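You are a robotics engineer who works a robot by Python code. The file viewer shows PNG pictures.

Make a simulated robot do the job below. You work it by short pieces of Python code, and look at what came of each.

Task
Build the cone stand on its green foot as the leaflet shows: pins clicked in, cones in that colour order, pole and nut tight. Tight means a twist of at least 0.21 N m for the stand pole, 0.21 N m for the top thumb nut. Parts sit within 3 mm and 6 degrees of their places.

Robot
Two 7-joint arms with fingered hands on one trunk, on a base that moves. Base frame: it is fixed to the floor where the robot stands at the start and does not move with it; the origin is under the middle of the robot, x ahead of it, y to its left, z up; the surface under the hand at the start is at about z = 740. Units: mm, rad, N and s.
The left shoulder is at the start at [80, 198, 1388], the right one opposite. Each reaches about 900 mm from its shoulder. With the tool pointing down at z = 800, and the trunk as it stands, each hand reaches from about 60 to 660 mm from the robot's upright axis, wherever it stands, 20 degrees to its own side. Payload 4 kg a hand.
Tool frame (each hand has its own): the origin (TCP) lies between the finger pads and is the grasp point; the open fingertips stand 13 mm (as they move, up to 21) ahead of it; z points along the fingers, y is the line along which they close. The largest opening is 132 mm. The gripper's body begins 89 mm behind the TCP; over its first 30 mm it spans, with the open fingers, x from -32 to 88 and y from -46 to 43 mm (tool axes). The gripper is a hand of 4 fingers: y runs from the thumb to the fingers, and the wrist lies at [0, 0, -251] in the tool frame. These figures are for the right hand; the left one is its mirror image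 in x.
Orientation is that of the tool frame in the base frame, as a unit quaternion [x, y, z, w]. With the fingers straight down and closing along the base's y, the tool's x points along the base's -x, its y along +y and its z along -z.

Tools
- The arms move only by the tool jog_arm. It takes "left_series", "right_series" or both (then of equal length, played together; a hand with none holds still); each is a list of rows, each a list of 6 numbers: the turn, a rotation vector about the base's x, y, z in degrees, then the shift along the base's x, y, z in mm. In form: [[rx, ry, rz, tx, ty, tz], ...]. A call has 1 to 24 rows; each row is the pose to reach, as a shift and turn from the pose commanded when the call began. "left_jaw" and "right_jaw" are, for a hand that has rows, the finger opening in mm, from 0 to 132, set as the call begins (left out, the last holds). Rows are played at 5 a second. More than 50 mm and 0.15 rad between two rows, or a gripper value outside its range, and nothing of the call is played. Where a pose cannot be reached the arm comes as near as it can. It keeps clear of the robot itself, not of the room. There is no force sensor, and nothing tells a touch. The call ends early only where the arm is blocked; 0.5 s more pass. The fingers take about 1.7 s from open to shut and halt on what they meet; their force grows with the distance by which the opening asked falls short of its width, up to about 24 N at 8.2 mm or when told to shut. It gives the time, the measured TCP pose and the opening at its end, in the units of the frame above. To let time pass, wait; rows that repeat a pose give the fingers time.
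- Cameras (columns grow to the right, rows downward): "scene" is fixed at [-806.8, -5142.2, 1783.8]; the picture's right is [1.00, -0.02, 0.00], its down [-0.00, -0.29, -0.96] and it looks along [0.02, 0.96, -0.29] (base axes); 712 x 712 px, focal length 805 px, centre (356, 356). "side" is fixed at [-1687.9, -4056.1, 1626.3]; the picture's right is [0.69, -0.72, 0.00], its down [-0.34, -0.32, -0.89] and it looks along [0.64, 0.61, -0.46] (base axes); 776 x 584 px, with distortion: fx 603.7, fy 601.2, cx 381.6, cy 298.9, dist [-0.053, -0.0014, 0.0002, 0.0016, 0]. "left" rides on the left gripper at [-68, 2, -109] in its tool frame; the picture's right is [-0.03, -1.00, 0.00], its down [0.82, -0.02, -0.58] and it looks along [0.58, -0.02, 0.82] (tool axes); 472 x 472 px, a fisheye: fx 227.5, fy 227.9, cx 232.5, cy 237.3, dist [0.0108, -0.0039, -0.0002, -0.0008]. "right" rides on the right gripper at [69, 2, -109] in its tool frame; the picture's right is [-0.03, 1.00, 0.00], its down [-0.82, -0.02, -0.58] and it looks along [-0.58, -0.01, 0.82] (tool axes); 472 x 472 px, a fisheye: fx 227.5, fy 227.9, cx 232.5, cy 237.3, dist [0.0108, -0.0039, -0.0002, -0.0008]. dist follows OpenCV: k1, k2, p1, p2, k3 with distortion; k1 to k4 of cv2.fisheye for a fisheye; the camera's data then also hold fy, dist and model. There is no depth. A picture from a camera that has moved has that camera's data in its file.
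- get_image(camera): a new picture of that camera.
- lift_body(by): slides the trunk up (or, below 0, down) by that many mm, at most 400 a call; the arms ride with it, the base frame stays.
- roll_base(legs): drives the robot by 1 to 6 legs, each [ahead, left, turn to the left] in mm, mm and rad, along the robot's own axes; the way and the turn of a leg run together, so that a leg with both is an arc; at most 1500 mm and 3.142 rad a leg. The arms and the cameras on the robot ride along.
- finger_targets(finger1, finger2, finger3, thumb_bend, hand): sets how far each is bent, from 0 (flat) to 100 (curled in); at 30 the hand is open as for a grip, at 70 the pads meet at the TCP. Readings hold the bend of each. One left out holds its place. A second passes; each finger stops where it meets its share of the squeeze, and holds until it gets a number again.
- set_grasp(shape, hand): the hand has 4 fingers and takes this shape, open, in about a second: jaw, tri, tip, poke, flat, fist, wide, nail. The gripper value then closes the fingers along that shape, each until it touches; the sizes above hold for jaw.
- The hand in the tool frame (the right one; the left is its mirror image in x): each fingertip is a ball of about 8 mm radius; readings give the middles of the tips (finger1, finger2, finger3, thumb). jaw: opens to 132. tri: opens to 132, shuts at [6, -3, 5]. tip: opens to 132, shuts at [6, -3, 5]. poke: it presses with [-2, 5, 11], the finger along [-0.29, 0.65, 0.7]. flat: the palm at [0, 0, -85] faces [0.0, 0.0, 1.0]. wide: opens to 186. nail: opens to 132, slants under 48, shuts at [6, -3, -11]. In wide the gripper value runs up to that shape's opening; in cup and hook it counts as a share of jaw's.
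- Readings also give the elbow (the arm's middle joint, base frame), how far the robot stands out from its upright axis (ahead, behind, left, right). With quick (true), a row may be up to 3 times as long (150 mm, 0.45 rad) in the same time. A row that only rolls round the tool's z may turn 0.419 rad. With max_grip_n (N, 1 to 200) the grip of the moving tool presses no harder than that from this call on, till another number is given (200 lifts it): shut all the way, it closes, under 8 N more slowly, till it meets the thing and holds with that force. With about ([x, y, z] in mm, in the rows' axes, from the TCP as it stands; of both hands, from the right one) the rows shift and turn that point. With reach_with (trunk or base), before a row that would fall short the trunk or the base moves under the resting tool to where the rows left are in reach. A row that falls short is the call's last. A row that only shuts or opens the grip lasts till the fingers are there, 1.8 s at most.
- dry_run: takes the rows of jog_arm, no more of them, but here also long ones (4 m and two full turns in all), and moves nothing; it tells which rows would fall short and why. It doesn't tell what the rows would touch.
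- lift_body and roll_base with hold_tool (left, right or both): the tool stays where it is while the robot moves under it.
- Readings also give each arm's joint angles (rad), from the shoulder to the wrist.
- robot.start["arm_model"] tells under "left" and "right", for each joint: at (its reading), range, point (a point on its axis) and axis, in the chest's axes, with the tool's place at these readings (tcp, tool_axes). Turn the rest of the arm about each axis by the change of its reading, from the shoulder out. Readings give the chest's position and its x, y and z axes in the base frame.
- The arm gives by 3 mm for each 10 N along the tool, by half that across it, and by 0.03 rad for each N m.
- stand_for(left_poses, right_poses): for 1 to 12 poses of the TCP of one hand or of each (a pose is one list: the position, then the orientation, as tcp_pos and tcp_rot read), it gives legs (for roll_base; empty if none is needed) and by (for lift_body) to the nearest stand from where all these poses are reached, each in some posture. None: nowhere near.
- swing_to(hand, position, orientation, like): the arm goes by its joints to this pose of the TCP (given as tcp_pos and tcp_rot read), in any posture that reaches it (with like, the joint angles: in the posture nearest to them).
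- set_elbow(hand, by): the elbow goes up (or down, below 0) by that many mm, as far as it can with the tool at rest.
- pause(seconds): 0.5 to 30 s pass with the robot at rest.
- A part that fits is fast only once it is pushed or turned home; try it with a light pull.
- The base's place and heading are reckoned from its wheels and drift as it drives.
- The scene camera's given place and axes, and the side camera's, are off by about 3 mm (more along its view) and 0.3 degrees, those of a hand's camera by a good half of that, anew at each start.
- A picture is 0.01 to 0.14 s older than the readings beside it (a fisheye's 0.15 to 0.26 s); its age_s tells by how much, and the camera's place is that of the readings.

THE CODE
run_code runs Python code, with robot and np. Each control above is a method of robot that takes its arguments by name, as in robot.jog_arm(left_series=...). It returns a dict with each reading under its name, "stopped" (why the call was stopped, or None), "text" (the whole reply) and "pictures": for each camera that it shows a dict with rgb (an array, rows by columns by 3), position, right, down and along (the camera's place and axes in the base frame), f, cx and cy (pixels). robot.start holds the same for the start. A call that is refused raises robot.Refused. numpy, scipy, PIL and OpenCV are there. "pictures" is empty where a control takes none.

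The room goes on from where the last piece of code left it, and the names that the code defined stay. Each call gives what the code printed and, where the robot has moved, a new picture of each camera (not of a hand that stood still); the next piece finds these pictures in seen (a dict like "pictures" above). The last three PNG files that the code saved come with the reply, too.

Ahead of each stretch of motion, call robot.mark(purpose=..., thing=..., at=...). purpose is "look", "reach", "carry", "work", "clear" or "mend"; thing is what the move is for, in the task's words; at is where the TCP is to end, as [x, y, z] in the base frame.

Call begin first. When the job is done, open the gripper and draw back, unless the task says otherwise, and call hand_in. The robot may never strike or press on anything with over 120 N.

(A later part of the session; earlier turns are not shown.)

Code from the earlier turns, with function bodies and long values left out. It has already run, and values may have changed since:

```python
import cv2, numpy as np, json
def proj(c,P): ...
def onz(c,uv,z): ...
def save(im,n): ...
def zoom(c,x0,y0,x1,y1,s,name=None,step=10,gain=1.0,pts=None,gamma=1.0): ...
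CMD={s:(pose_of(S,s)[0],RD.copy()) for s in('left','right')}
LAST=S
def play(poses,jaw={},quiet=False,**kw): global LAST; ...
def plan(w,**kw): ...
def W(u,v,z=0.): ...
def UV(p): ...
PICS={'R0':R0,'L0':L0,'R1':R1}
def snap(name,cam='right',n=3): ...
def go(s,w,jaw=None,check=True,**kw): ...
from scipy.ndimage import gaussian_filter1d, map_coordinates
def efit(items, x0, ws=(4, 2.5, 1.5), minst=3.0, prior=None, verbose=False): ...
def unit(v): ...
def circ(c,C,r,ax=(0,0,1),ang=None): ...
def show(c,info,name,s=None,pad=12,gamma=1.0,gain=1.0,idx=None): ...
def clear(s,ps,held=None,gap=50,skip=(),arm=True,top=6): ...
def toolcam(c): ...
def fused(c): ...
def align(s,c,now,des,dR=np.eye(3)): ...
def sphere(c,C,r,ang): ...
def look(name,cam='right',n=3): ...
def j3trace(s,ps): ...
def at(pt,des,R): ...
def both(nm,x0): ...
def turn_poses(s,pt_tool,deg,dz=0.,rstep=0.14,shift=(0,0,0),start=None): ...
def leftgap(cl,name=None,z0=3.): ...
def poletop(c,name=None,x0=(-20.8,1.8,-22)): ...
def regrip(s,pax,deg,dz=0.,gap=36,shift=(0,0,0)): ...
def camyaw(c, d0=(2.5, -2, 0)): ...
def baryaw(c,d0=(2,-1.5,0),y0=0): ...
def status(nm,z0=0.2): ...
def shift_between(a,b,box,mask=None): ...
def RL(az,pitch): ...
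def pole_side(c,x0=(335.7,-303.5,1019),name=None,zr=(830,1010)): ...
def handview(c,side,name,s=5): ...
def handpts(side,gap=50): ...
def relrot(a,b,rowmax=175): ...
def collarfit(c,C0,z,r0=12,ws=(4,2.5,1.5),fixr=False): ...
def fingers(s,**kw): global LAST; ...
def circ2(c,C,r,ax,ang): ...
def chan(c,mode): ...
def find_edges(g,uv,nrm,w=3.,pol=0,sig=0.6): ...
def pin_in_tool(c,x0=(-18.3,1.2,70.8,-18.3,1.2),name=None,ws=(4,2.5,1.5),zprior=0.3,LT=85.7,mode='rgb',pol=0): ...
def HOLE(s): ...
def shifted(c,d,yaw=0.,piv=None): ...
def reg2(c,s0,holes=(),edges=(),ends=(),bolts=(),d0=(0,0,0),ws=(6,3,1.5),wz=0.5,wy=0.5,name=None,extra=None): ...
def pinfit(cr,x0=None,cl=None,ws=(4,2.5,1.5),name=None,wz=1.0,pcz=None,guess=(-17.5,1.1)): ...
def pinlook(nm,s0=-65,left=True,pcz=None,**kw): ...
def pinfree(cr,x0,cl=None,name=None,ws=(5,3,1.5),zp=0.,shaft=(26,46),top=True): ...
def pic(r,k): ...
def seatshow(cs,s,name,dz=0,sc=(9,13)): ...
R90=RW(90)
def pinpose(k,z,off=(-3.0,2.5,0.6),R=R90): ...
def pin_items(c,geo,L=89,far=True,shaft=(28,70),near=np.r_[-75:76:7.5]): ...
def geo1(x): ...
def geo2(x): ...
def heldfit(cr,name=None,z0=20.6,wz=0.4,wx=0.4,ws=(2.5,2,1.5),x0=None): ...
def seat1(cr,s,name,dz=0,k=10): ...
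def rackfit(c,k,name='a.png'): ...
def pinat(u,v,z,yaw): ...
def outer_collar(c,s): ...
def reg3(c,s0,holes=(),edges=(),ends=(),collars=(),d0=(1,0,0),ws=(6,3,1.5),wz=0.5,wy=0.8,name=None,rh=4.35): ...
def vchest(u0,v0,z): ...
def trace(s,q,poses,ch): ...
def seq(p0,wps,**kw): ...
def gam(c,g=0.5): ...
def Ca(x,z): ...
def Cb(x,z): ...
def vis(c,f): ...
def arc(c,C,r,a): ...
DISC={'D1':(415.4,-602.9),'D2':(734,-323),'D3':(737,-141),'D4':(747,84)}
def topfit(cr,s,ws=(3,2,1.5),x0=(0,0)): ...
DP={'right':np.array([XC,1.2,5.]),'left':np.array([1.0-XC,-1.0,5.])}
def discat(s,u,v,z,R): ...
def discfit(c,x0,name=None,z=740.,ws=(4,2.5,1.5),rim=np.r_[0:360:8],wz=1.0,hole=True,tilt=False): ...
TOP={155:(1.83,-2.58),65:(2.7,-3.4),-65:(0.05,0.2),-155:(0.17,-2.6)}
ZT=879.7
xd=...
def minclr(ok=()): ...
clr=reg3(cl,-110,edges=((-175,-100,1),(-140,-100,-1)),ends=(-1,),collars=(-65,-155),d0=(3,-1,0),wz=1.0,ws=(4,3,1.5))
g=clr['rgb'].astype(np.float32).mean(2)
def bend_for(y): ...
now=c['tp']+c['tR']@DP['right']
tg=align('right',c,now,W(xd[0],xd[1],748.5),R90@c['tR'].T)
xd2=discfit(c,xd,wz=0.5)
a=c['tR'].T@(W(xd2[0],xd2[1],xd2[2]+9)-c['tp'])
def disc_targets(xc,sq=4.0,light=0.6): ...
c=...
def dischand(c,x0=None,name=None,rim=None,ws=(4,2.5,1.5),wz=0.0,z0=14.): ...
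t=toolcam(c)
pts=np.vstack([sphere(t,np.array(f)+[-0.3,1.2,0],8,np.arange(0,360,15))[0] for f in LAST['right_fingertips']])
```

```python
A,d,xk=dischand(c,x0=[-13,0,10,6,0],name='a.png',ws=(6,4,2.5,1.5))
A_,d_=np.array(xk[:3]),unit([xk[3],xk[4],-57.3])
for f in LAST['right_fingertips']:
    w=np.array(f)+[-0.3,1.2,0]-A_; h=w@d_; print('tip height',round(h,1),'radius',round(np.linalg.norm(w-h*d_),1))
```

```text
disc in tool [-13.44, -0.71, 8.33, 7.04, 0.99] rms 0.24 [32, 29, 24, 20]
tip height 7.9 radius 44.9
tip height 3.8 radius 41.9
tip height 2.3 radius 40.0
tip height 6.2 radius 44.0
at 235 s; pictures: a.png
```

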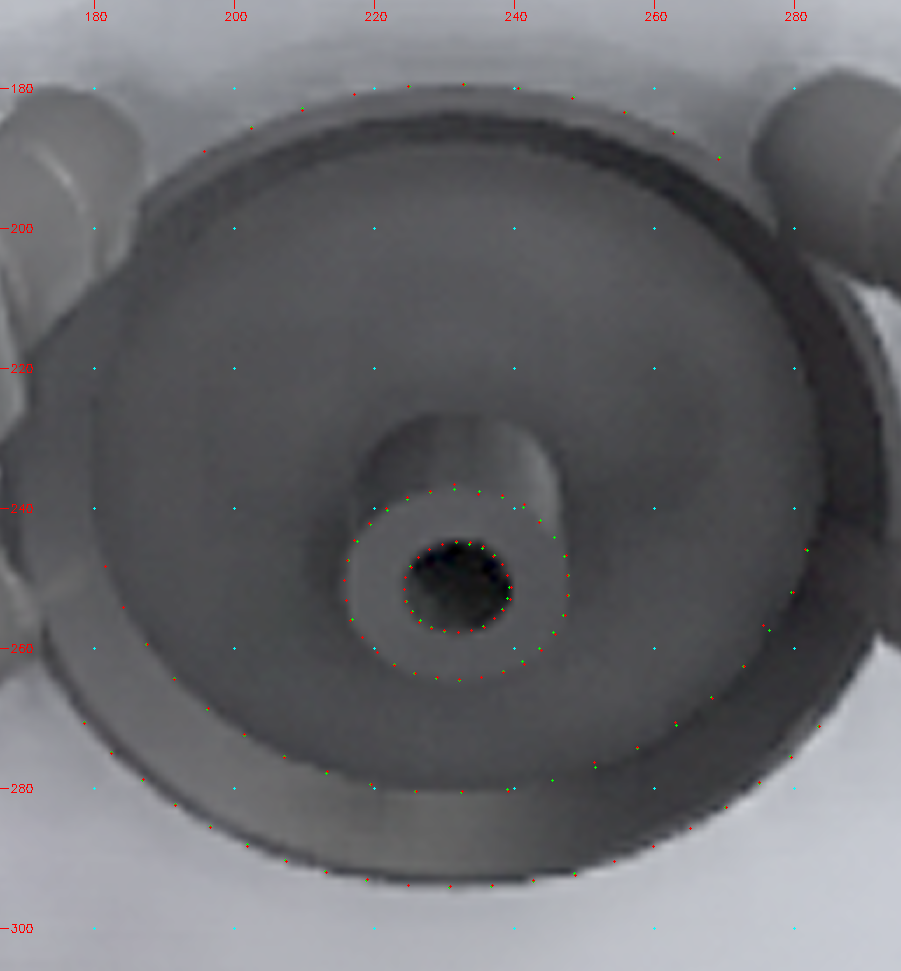

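```python
p,R=CMD['right']
robot.mark(purpose='mend',thing='set the disc back and take it by the hub',at=[float(x) for x in p+[0,0,5]])
fingers('right',finger1=50,thumb_bend=50,finger2=46,finger3=46)
r=play({'right':[(p+W(0,-5.5,14),R)]})
fingers('right',finger2=61,finger3=61)
c=fused(snap('Rd1d')); xd=discfit(c,xd2,'a.png',wz=0.5,rim=np.r_[-36:37:6,125:236:6]); a=c['tR'].T@(W(xd[0],xd[1],xd[2]+13.6)-c['tp']); print('hub grip point in tool',np.round(a,2))
```

```text
t 236.6 tips [[18.7, 38.2, 5.4], [-17.5, 43.3, 4.9], [-17.6, -48.9, 5.4], [18.8, -40.0, 4.8]] [51.0, 49.0, 46.0, 50.0] None
t 237.3 stopped None {}
right p [ 518.8 -538.9  766.9] err [4.1 1.3 1.3] rot err deg [-0.47 -0.14  0.23] gap 67.0 q [0.401, -0.353, 0.552, 1.196, 2.639, 1.66, -0.911] elbow [233.3, -473.0, 1109.2]
chest [108.3, -288.9, 1423.8] base [109.0, -288.8, 0.175]
t 238.3 tips [[18.0, 40.8, 4.8], [-17.3, 22.6, 5.8], [-18.6, -24.1, 6.2], [18.5, -41.1, 5.4]] [50.0, 61.0, 60.0, 50.0] None
disc [ 417.12 -603.62  739.13] 0.35 [31, 27, 24]
hub grip point in tool [-1.712e+01  1.000e-02  1.464e+01]
at 238 s; pictures: scene, right, side, a.png
```

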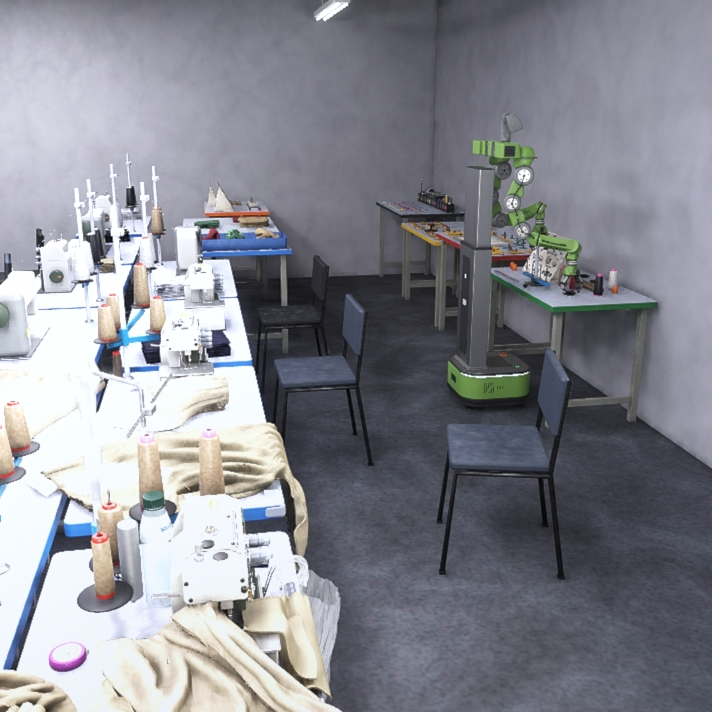

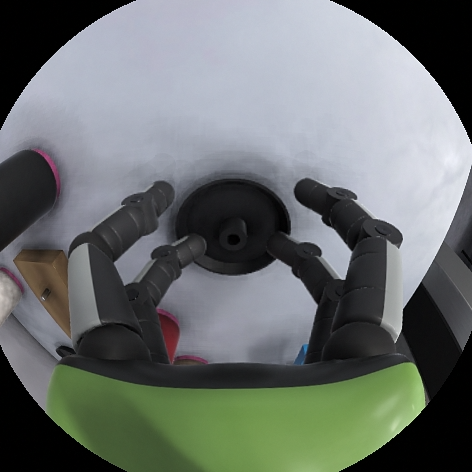

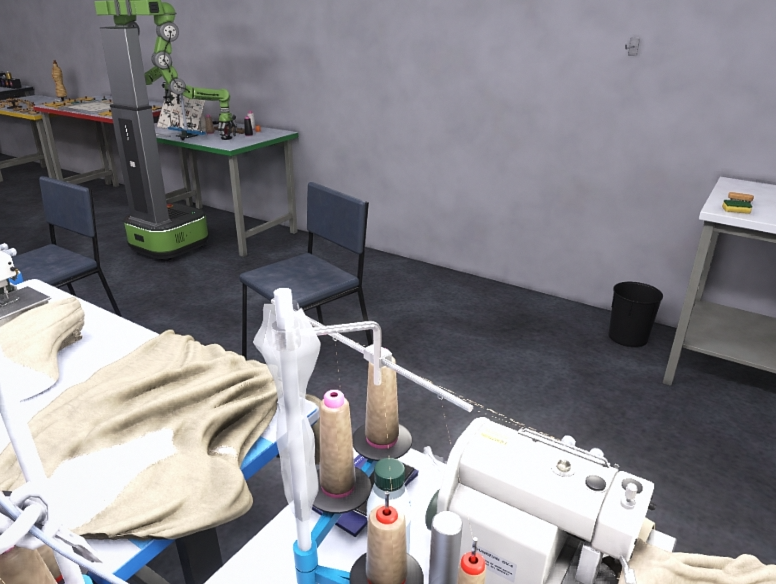

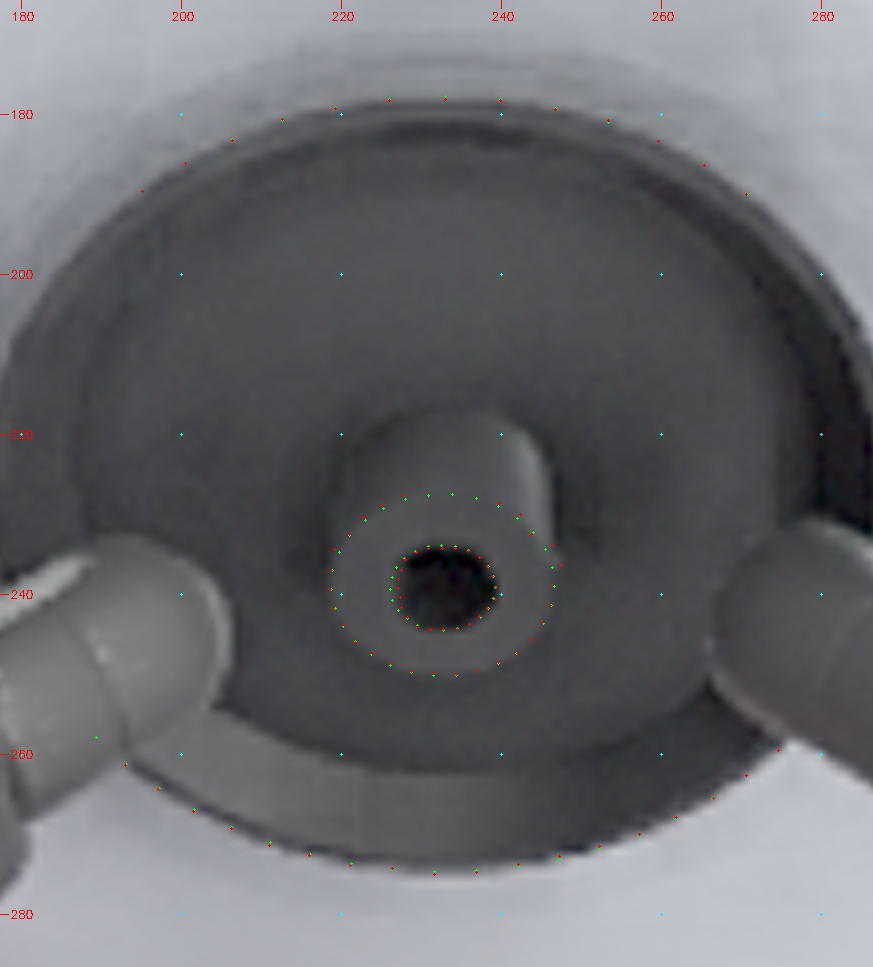

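```python
HP={'right':np.array([-18.5,1.4,6.]),'left':np.array([19.6,-0.8,6.])}
now=c['tp']+c['tR']@HP['right']
tg=align('right',c,now,W(xd[0],xd[1],xd[2]+14.0),R90@c['tR'].T)
robot.mark(purpose='reach',thing='hub of the near black disc',at=[float(x) for x in tg[0]])
r=go('right',[tg],check=False)
c=look('Rd1e'); A,d,xk=dischand(c,x0=[-18.5,1.4,20,0,0],rim=np.r_[-36:37:6,135:226:6])
if abs(xk[0]+18.5)<1.0 and abs(xk[2]-20)<1.3:
    fingers('right',finger2=67.3,finger3=67.3)
    c=fused(snap('Rd1f')); A,d,xk=dischand(c,x0=xk,rim=np.r_[-36:37:6,135:226:6])
    p,R=CMD['right']; robot.mark(purpose='carry',thing='black disc to the outer right pin',at=[float(x) for x in at(HP['right'],HOLE(-155)+[0,0,22],R90)[0]])
    r=play({'right':[(p+[0,0,8],R),(p+[0,0,22],R)]})
    c=look('Rd1g'); A,d,xk=dischand(c,x0=xk,rim=np.r_[-36:37:6,135:226:6],name='a.png'); print(LAST['right_fingertips'])
```

```text
t 239.1 stopped None {}
right p [ 520.  -540.4  758.6] err [3.7 1.  1.3] rot err deg [ 0.1  -0.17  0.07] gap 67.5 q [0.41, -0.326, 0.529, 1.168, 2.66, 1.634, -0.901] elbow [232.5, -473.9, 1109.3]
chest [108.6, -288.9, 1423.8] base [109.0, -288.8, 0.175]
UV [ 418.3 -622.5  758.6] tips [[18.0, 40.8, 4.8], [-17.3, 22.6, 5.8], [-18.0, -23.1, 5.5], [18.5, -41.1, 5.4]] bend [50.0, 61.0, 61.0, 50.0]
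disc in tool [-17.85, 1.58, 19.67, -0.31, 0.02] rms 0.29 [29, 28, 21, 13]
t 240.8 tips [[18.0, 40.8, 4.8], [-17.6, 13.7, 4.6], [-17.5, -13.7, 5.2], [18.5, -41.1, 5.4]] [50.0, 66.0, 66.0, 50.0] None
disc in tool [-18.31, 1.14, 19.93, -0.01, -0.25] rms 0.38 [29, 30, 20, 14]
t 241.6 stopped None {}
right p [ 520.5 -540.4  780.8] err [4.2 1.  1.5] rot err deg [-0.17  0.05  0.24] gap 67.5 q [0.408, -0.368, 0.585, 1.216, 2.616, 1.726, -0.937] elbow [233.6, -472.4, 1110.2]
chest [108.1, -288.8, 1423.8] base [109.0, -288.8, 0.175]
disc in tool [-18.28, 1.12, 19.03, 0.18, 0.02] rms 0.37 [29, 27, 23, 11]
[[18.0, 40.8, 4.8], [-17.6, 13.7, 4.6], [-17.5, -13.7, 5.2], [18.5, -41.1, 5.4]]
at 242 s; pictures: scene, right, side, a.png
```

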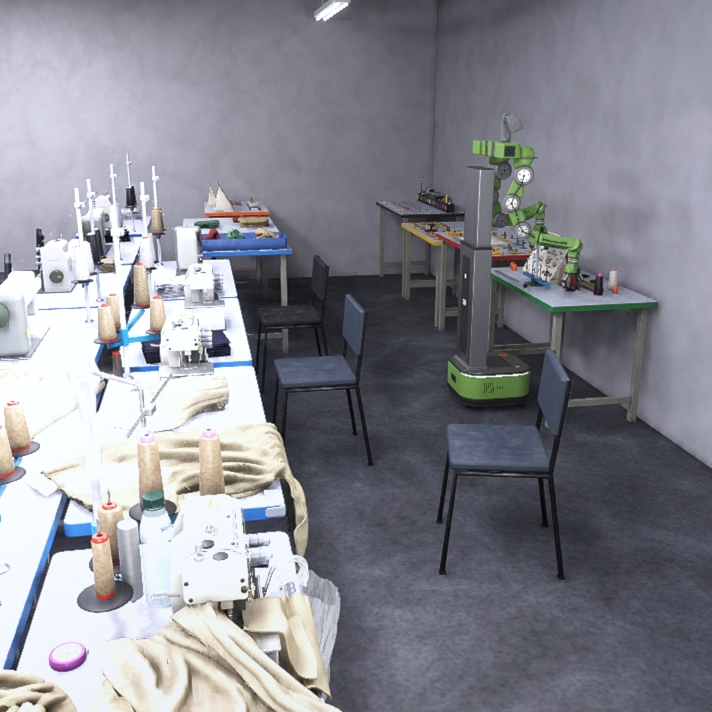

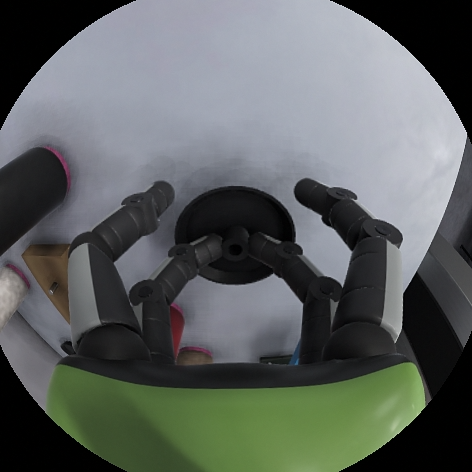

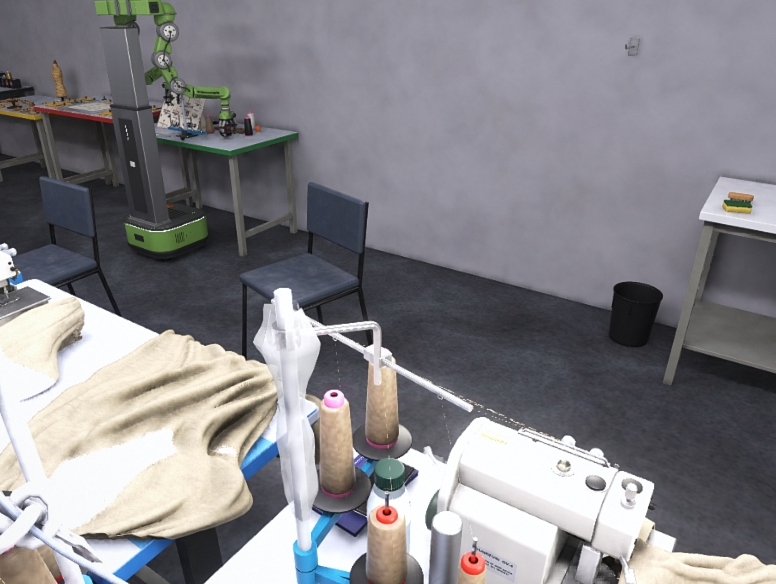

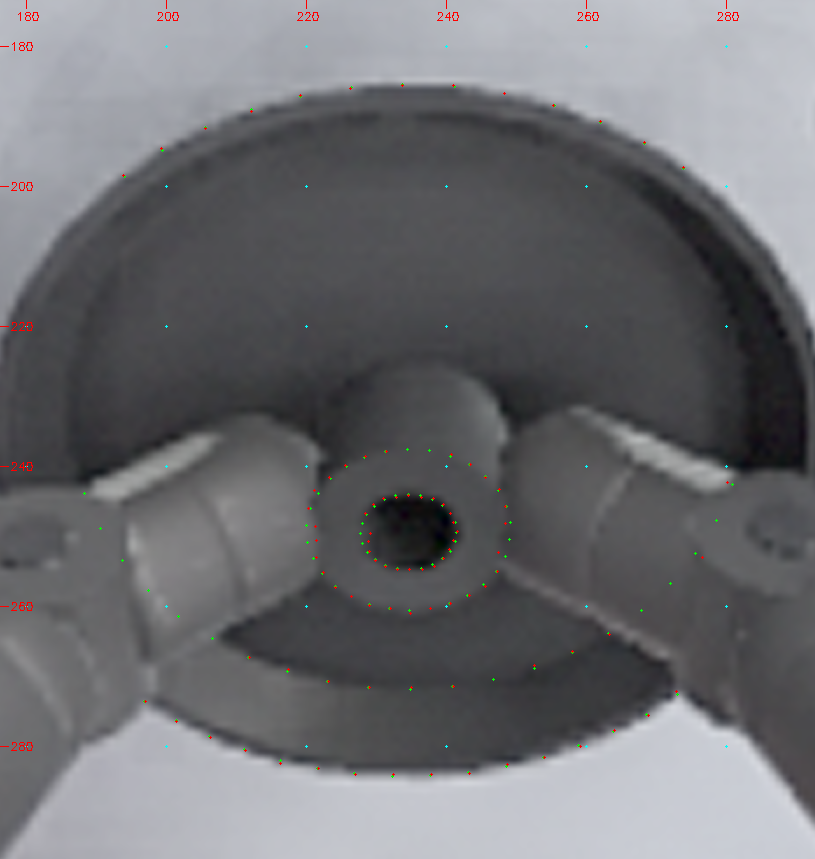

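```python
def heldisc(s): 
    x,y,_=HP[s]; return np.array([(x+33*np.cos(a),y+33*np.sin(a),13,6.5) for a in np.radians(np.arange(0,360,20))]+[(x+k*16*np.cos(a),y+k*16*np.sin(a),14,6) for k in(0,1) for a in np.radians(np.arange(0,360,45))])
def hubat(s,P,R,off=(0,0,0)):   # P = bottom centre of the disc
    p,R=at(HP[s]+[0,0,13.5],P,R); return p+W(*off),R
OFFR=(-1.3,-0.0,-2.0)
H=HOLE(-155); e=hubat('right',H+W(4,38,95.4+11),R90,OFFR)
wr=[(W(414,-590,830),R90),(W(398,-485,910),R90),e]
ps=plan({'right':wr},step=41,rnd=22)
g=j3trace('right',ps['right']); clear('right',ps['right'],held=heldisc('right'),gap=66,top=6)
if g>3 and minclr()>5:
    r=play(ps); c=look('Rd1h')
    cr=reg3(c,-155,edges=((-176,-135,1),(-176,-135,-1)),ends=(-1,),collars=(-155,),d0=(2,0.5,0),wz=1.0,name='b.png')
    A,d,xk=dischand(cr,x0=xk,rim=np.r_[-36:37:6,135:226:6])
    m=proj(cr,H+W(*TOP[-155],95.4)); zoom(cr,m[0]-14,m[1]-14,m[0]+14,m[1]+14,25,'a.png',step=5,pts=[m]); print(m)
```

```text
right body gap [40, 27, 15, 2, 10, 28, 43, 51]
rows 8 clear: [('held/p-155', 9, 7), ('held/p-65', 14, 7), ('hand/p-155', 15, 5), ('hand/black', 24, 1), ('held/table', 25, 0), ('hand/red', 29, 3)]
qmin [-0.3  -0.85  0.62  1.27  2.37  1.78 -0.93  0.01] qmax [ 0.38 -0.42  0.87  1.77  2.59  2.2  -0.45  0.02] end [-0.3  -0.85  0.81  1.77  2.39  2.16 -0.45  0.01]
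at 242 s; pictures: none, as the robot has not moved
```

```python
wr=[(W(416,-535,825),R90),(W(405,-462,910),R90),e]
ps=plan({'right':wr},step=41,rnd=22)
g=j3trace('right',ps['right']); clear('right',ps['right'],held=heldisc('right'),gap=66,top=6)
if g>3 and minclr()>5:
    r=play(ps); c=look('Rd1h')
    cr=reg3(c,-155,edges=((-176,-135,1),(-176,-135,-1)),ends=(-1,),collars=(-155,),d0=(2,0.5,0),wz=1.0,name='b.png')
    A,d,xk=dischand(cr,x0=xk,rim=np.r_[-36:37:6,135:226:6])
    m=proj(cr,H+W(*TOP[-155],95.4)); zoom(cr,m[0]-14,m[1]-14,m[0]+14,m[1]+14,25,'a.png',step=5,pts=[m]); print(m)
```

```text
right body gap [41, 30, 18, 7, 21, 35, 45, 51]
rows 8 clear: [('hand/red', 6, 3), ('held/p-155', 9, 7), ('held/p-65', 14, 7), ('hand/p-155', 16, 4), ('held/table', 23, 0), ('hand/black', 23, 0)]
qmin [-0.3  -0.85  0.6   1.26  2.36  1.75 -0.89  0.01] qmax [ 0.35 -0.41  0.87  1.77  2.61  2.21 -0.45  0.02] end [-0.3  -0.85  0.82  1.77  2.39  2.16 -0.45  0.01]
t 244.2 stopped None {}
right p [ 409.4 -372.9  910.6] err [ 3.6 -0.1  2.4] rot err deg [-0.09  0.07 -0.18] gap 67.5 q [-0.305, -0.846, 0.819, 1.775, 2.377, 2.175, -0.457] elbow [137.1, -513.7, 1144.7]
chest [108.4, -287.9, 1424.5] base [109.0, -288.8, 0.175]
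reg right [ 2.07  0.2  -0.27  0.32  4.35] rms 0.23 [30, 17]
disc in tool [-18.32, 1.09, 18.96, 0.21, 0.26] rms 0.34 [29, 27, 24, 11]
[239.58649463 170.81315259]
at 245 s; pictures: scene, right, side, b.png, a.png
```

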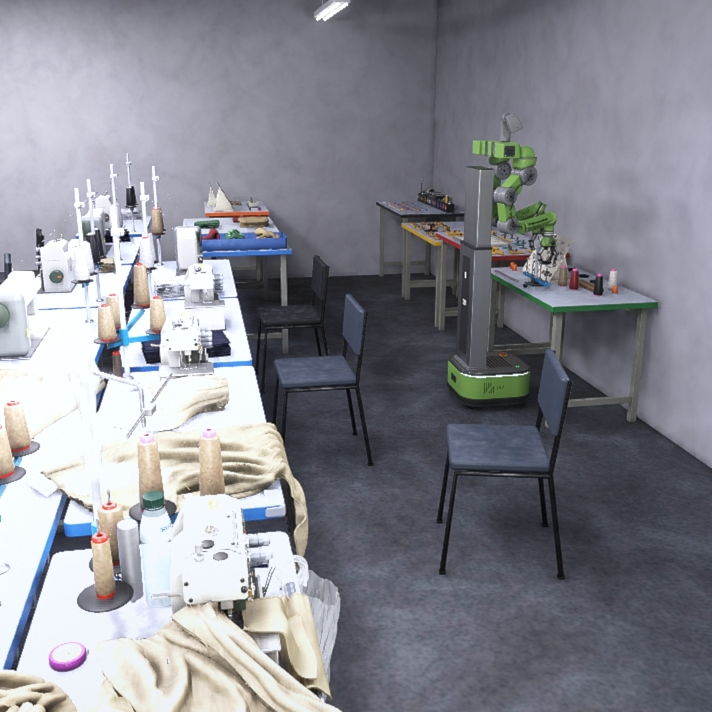

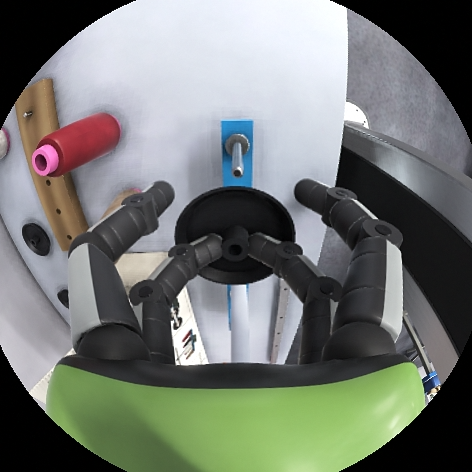

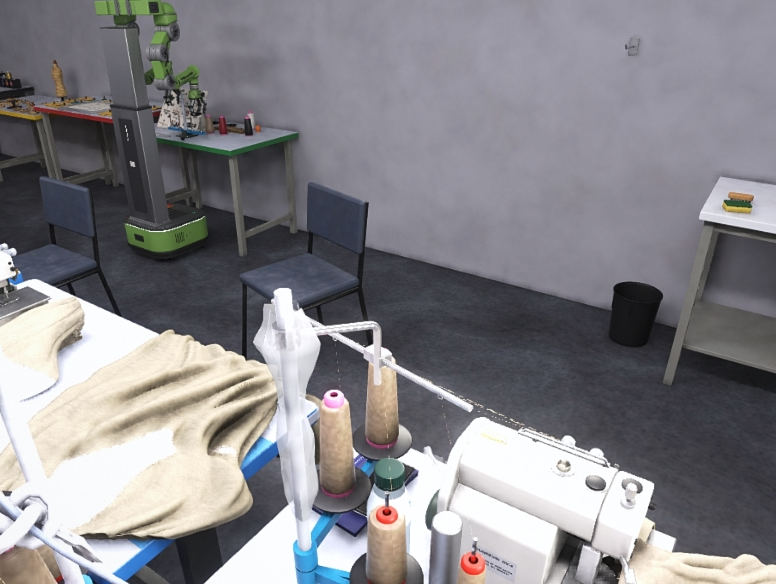

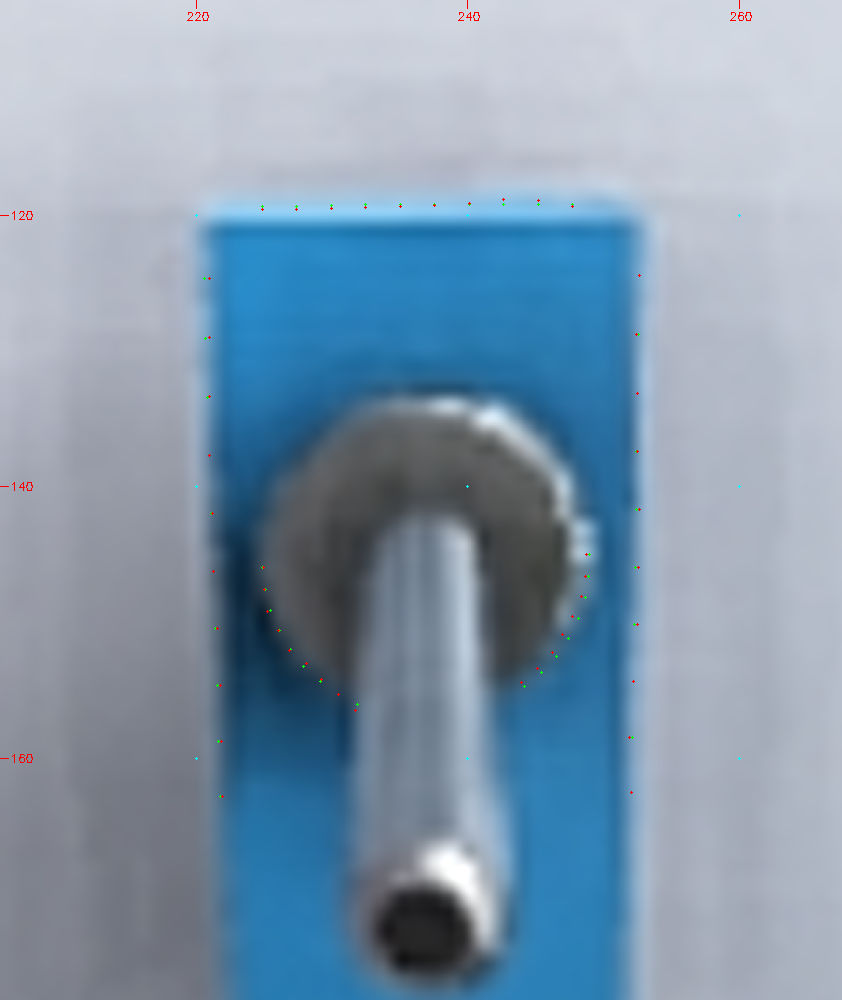

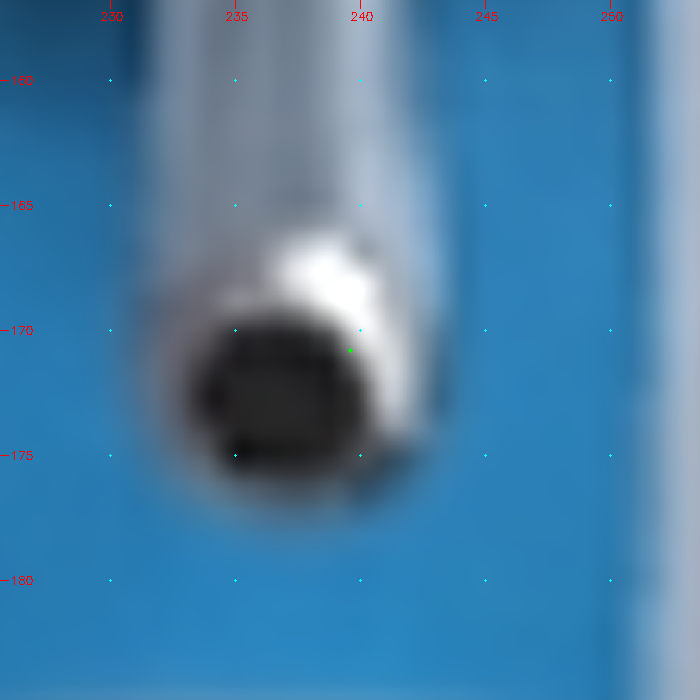

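```python
T=onz(cr,np.array([236.9,172.6]),ZT); TOP[-155]=tuple(np.round(UV(T-H)[:2],2)); print(TOP[-155],'disc',np.round(UV(A),2),np.round(np.degrees(UV(d)[:2]),2))
def via(s,cr,A,pts,dR=np.eye(3)): return [align(s,cr,A,P,dR) for P in pts]
lat=(A-T)*[1,1,0]; hz=A[2]-T[2]
ps=via('right',cr,A,[T+0.6*lat+[0,0,hz],T+0.15*lat+[0,0,hz-1],T+[0,0,7],T+[0,0,3],T+[0,0,-2],T+[0,0,-6]])
r=play({'right':ps}); c=look('Rd1i')
cr=reg3(c,-155,edges=((-177,-160,1),(-177,-160,-1)),ends=(-1,),d0=(2,0.5,0),wz=2.0,name='b.png')
A,d,xk=dischand(cr,x0=xk,rim=np.r_[-36:37:6,135:226:6],name='a.png'); print('disc',np.round(UV(A-H),2),np.round(np.degrees(UV(d)[:2]),2),'zerr',c['tp'][2]-CMD['right'][0][2])
```

```text
(np.float64(1.91), np.float64(-1.43)) disc [ 335.53 -419.78  891.1 ] [-0.06 -0.09]
t 246.3 stopped None {}
right p [ 413.7 -410.7  893.9] err [4.  0.7 3.1] rot err deg [-0.01  0.16 -0.02] gap 67.5 q [-0.126, -0.862, 0.782, 1.77, 2.429, 2.089, -0.585] elbow [116.9, -502.3, 1141.4]
chest [108.7, -287.6, 1424.4] base [109.0, -288.8, 0.175]
reg right [ 2.37 -0.37 -0.01  0.06  4.35] rms 0.11 [18]
disc in tool [-18.41, 1.12, 19.07, 0.31, 0.14] rms 0.4 [26, 26, 24, 13]
disc [ 1.63 -0.44 89.94] [ 0.02 -0.19] zerr 2.5297009792406016
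at 247 s; pictures: scene, right, side, b.png, a.png
```

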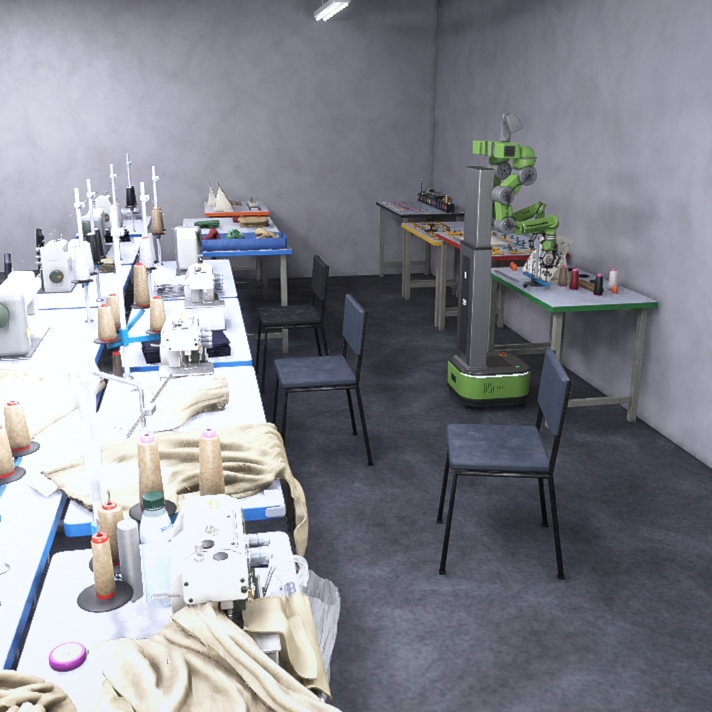

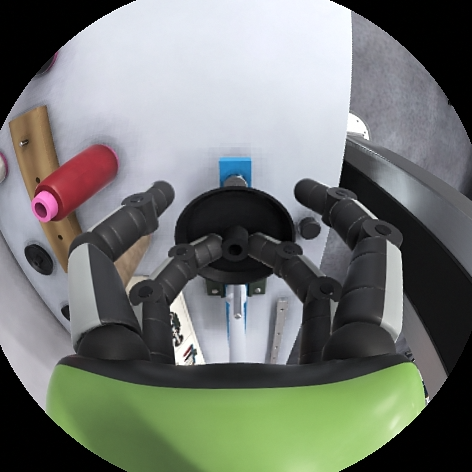

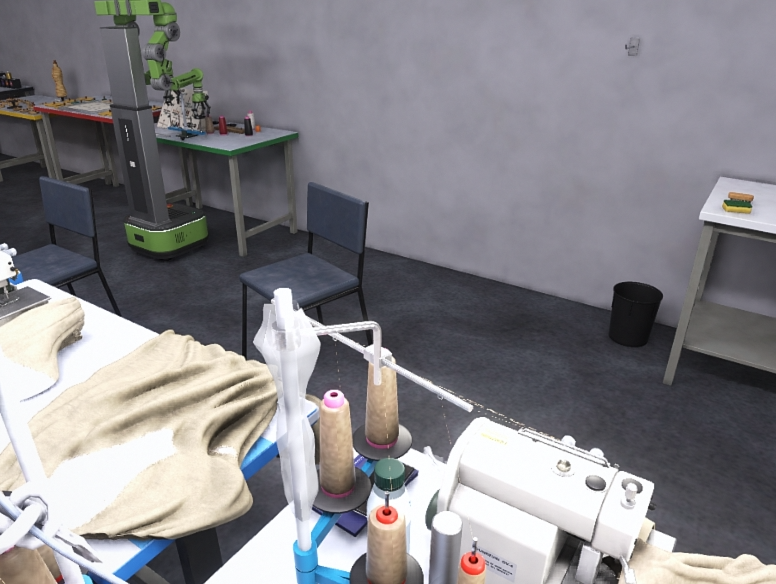

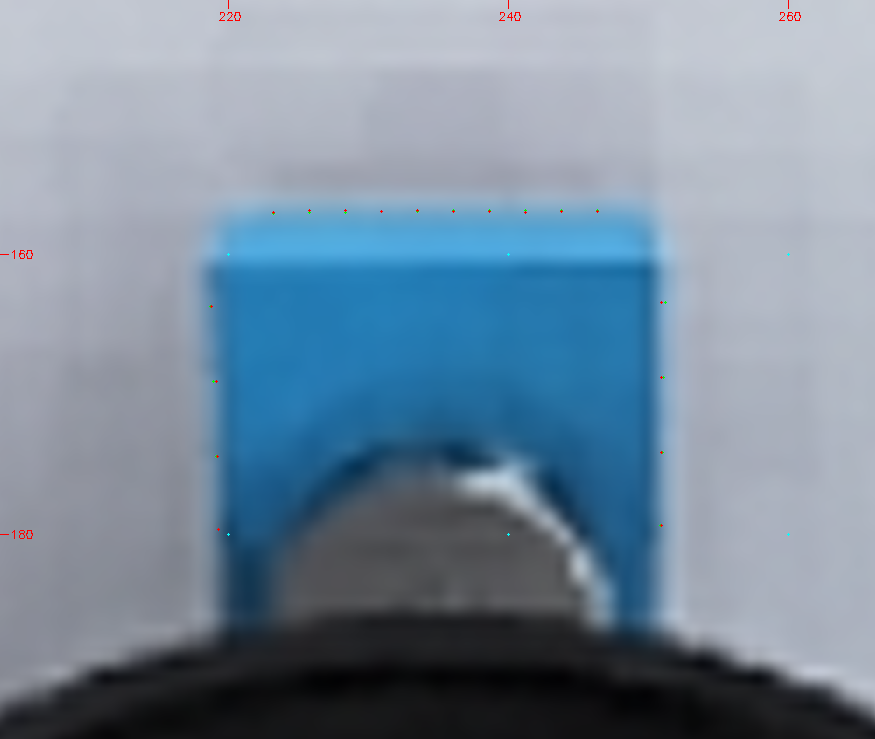

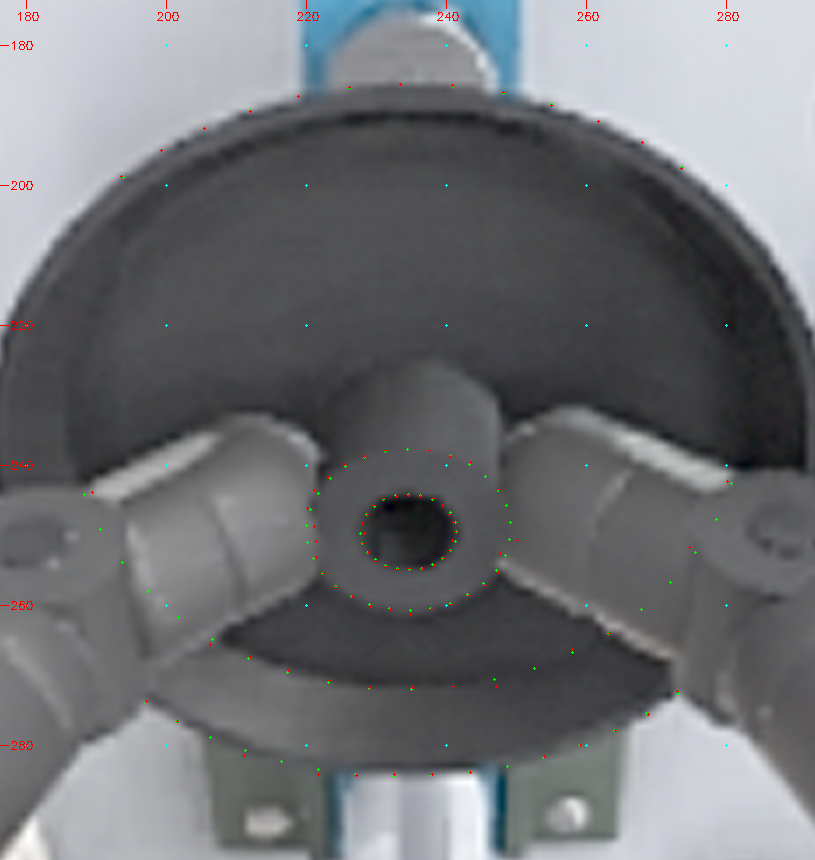

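```python
ps=via('right',cr,A,[H+W(0.6,-0.2,80),H+[0,0,62],H+[0,0,42],H+[0,0,24],H+[0,0,12],H+[0,0,4]])
j3trace('right',ps)
r=play({'right':ps}); c=look('Rd1j'); print(LAST['right_fingertips'])
cr=shifted(c,[2.1,0.2,-0.2],0.1,H)
A,d,xk=dischand(cr,x0=xk,rim=np.r_[-36:37:6,135:226:6],name='a.png'); print('disc',np.round(UV(A-H),2),np.round(np.degrees(UV(d)[:2]),2),'zerr',c['tp'][2]-CMD['right'][0][2])
cl=fused(snap('Ld1j','left')); m=proj(cl,H+[0,0,30]); zoom(cl,m[0]-35,m[1]-30,m[0]+35,m[1]+35,13,'b.png');
```

```text
right body gap [27, 27, 27, 27, 28, 27]
t 248.4 stopped None {}
right p [ 412.1 -409.6  809.7] err [4.  1.7 4.8] rot err deg [-0.01  0.16 -0.18] gap 67.5 q [-0.124, -0.721, 0.579, 1.618, 2.59, 1.78, -0.429] elbow [124.8, -498.0, 1124.5]
chest [107.4, -289.3, 1424.7] base [109.0, -288.8, 0.175]
[[18.0, 40.8, 4.8], [-18.5, 14.3, 6.3], [-17.5, -14.0, 8.0], [18.5, -41.1, 5.4]]
disc in tool [-18.41, 0.89, 20.88, 0.15, 0.22] rms 0.58 [27, 25, 10, 16]
disc [0.85 0.01 6.39] [-0.24 -0.38] zerr 6.427062320500454
at 249 s; pictures: scene, right, side, a.png, b.png
```

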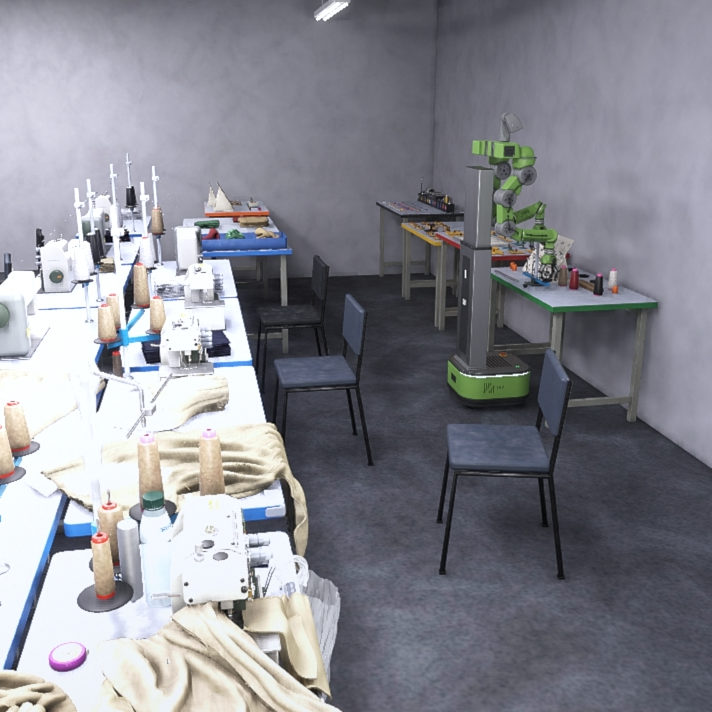

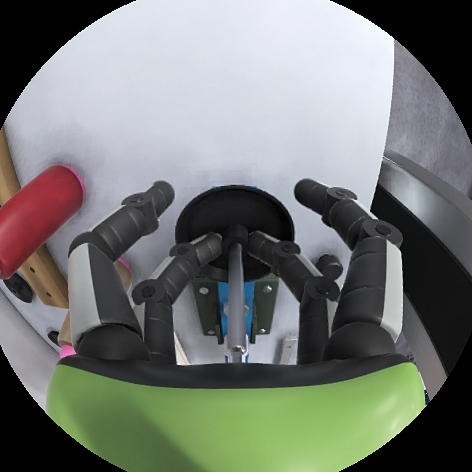

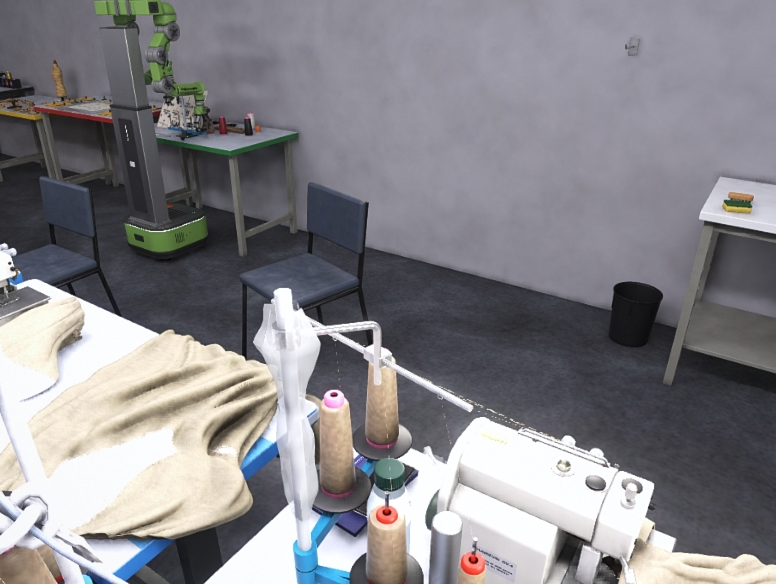

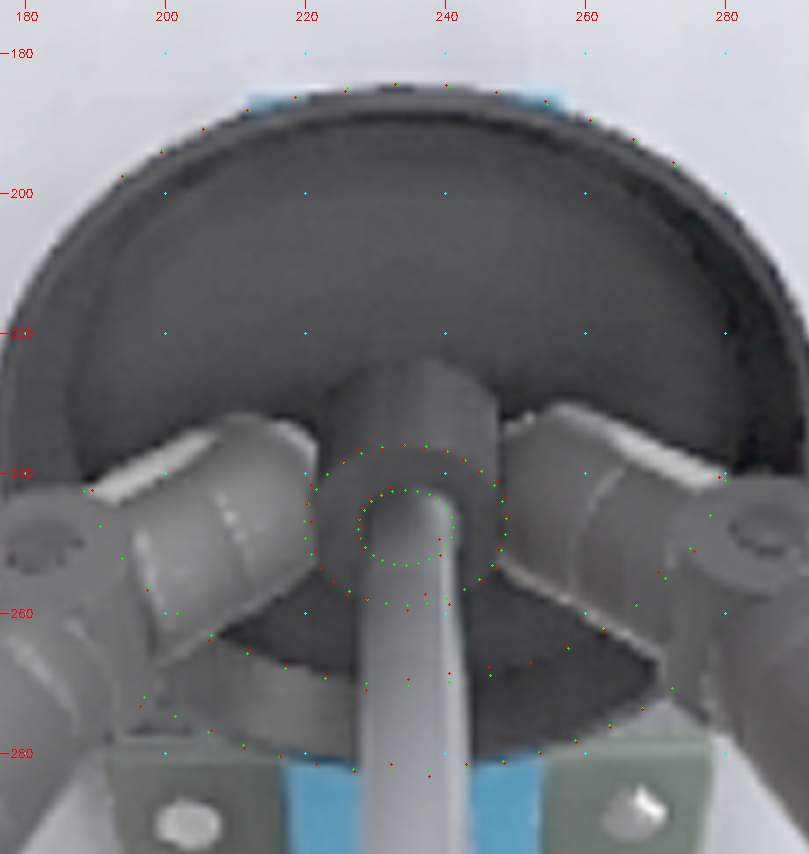

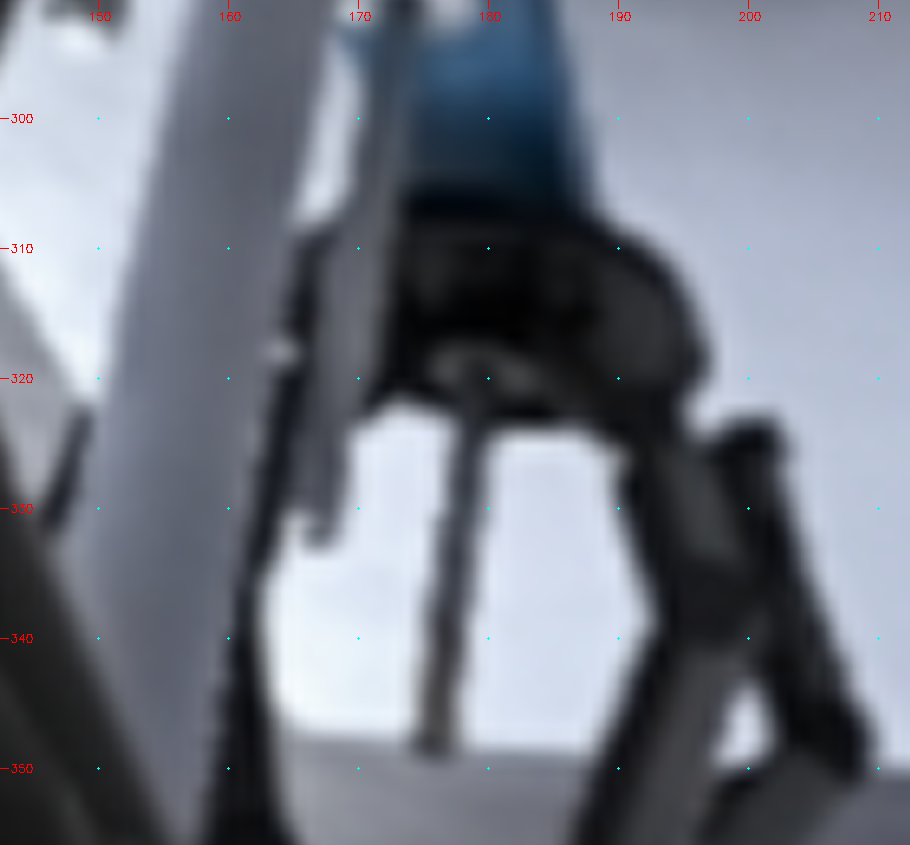

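```python
p,R=CMD['right']
robot.mark(purpose='clear',thing='let go of the black disc',at=[float(x) for x in p+[0,0,105]])
fingers('right',finger2=61,finger3=61)
c=fused(snap('Rd1k')); cr=shifted(c,[2.1,0.2,-0.2],0.1,H); A,d,xk=dischand(cr,x0=xk,rim=np.r_[-36:37:6,135:170:6,195:226:6],name='a.png'); print('disc',np.round(UV(A-H),2),np.round(np.degrees(UV(d)[:2]),2),'zerr',c['tp'][2]-CMD['right'][0][2])
# plan the far trip
DISC['D2']=(734,-323)
for k in('Rp4a','Rp4a2','Rp3a'):
    q=fused(PICS[k]); m=proj(q,W(734,-323,751)); 
ims=[]
for k,nm in(('Rd1_0','D2'),('Rd1h','D2'),('Rp4a','D2'),('Rp4a','D3'),('R35','D3'),('R41','D3')):
    q=fused(PICS[k]); C=W(*DISC[nm],751); m=proj(q,C); hw=45 if (k,nm)==('Rp4a','D2') else 25; ims.append(zoom(q,m[0]-hw,m[1]-hw,m[0]+hw,m[1]+hw,200/hw,pts=circ(q,C,38.9)[0],gamma=0.6,step=20)[:398,:398])
save(np.vstack([np.hstack(ims[:3]),np.hstack(ims[3:])]),'b.png')
```

```text
t 249.8 tips [[18.0, 40.8, 4.8], [-18.1, 24.7, 6.8], [-18.9, -26.5, 7.0], [18.5, -41.1, 5.4]] [50.0, 60.0, 59.0, 50.0] None
disc in tool [-18.51, 2.68, 20.56, 0.3, 0.03] rms 0.44 [25, 24, 9, 17]
disc [ 1.15 -0.03  7.  ] [-0.38 -0.59] zerr 6.721665976286886
at 250 s; pictures: scene, side, a.png, b.png
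```

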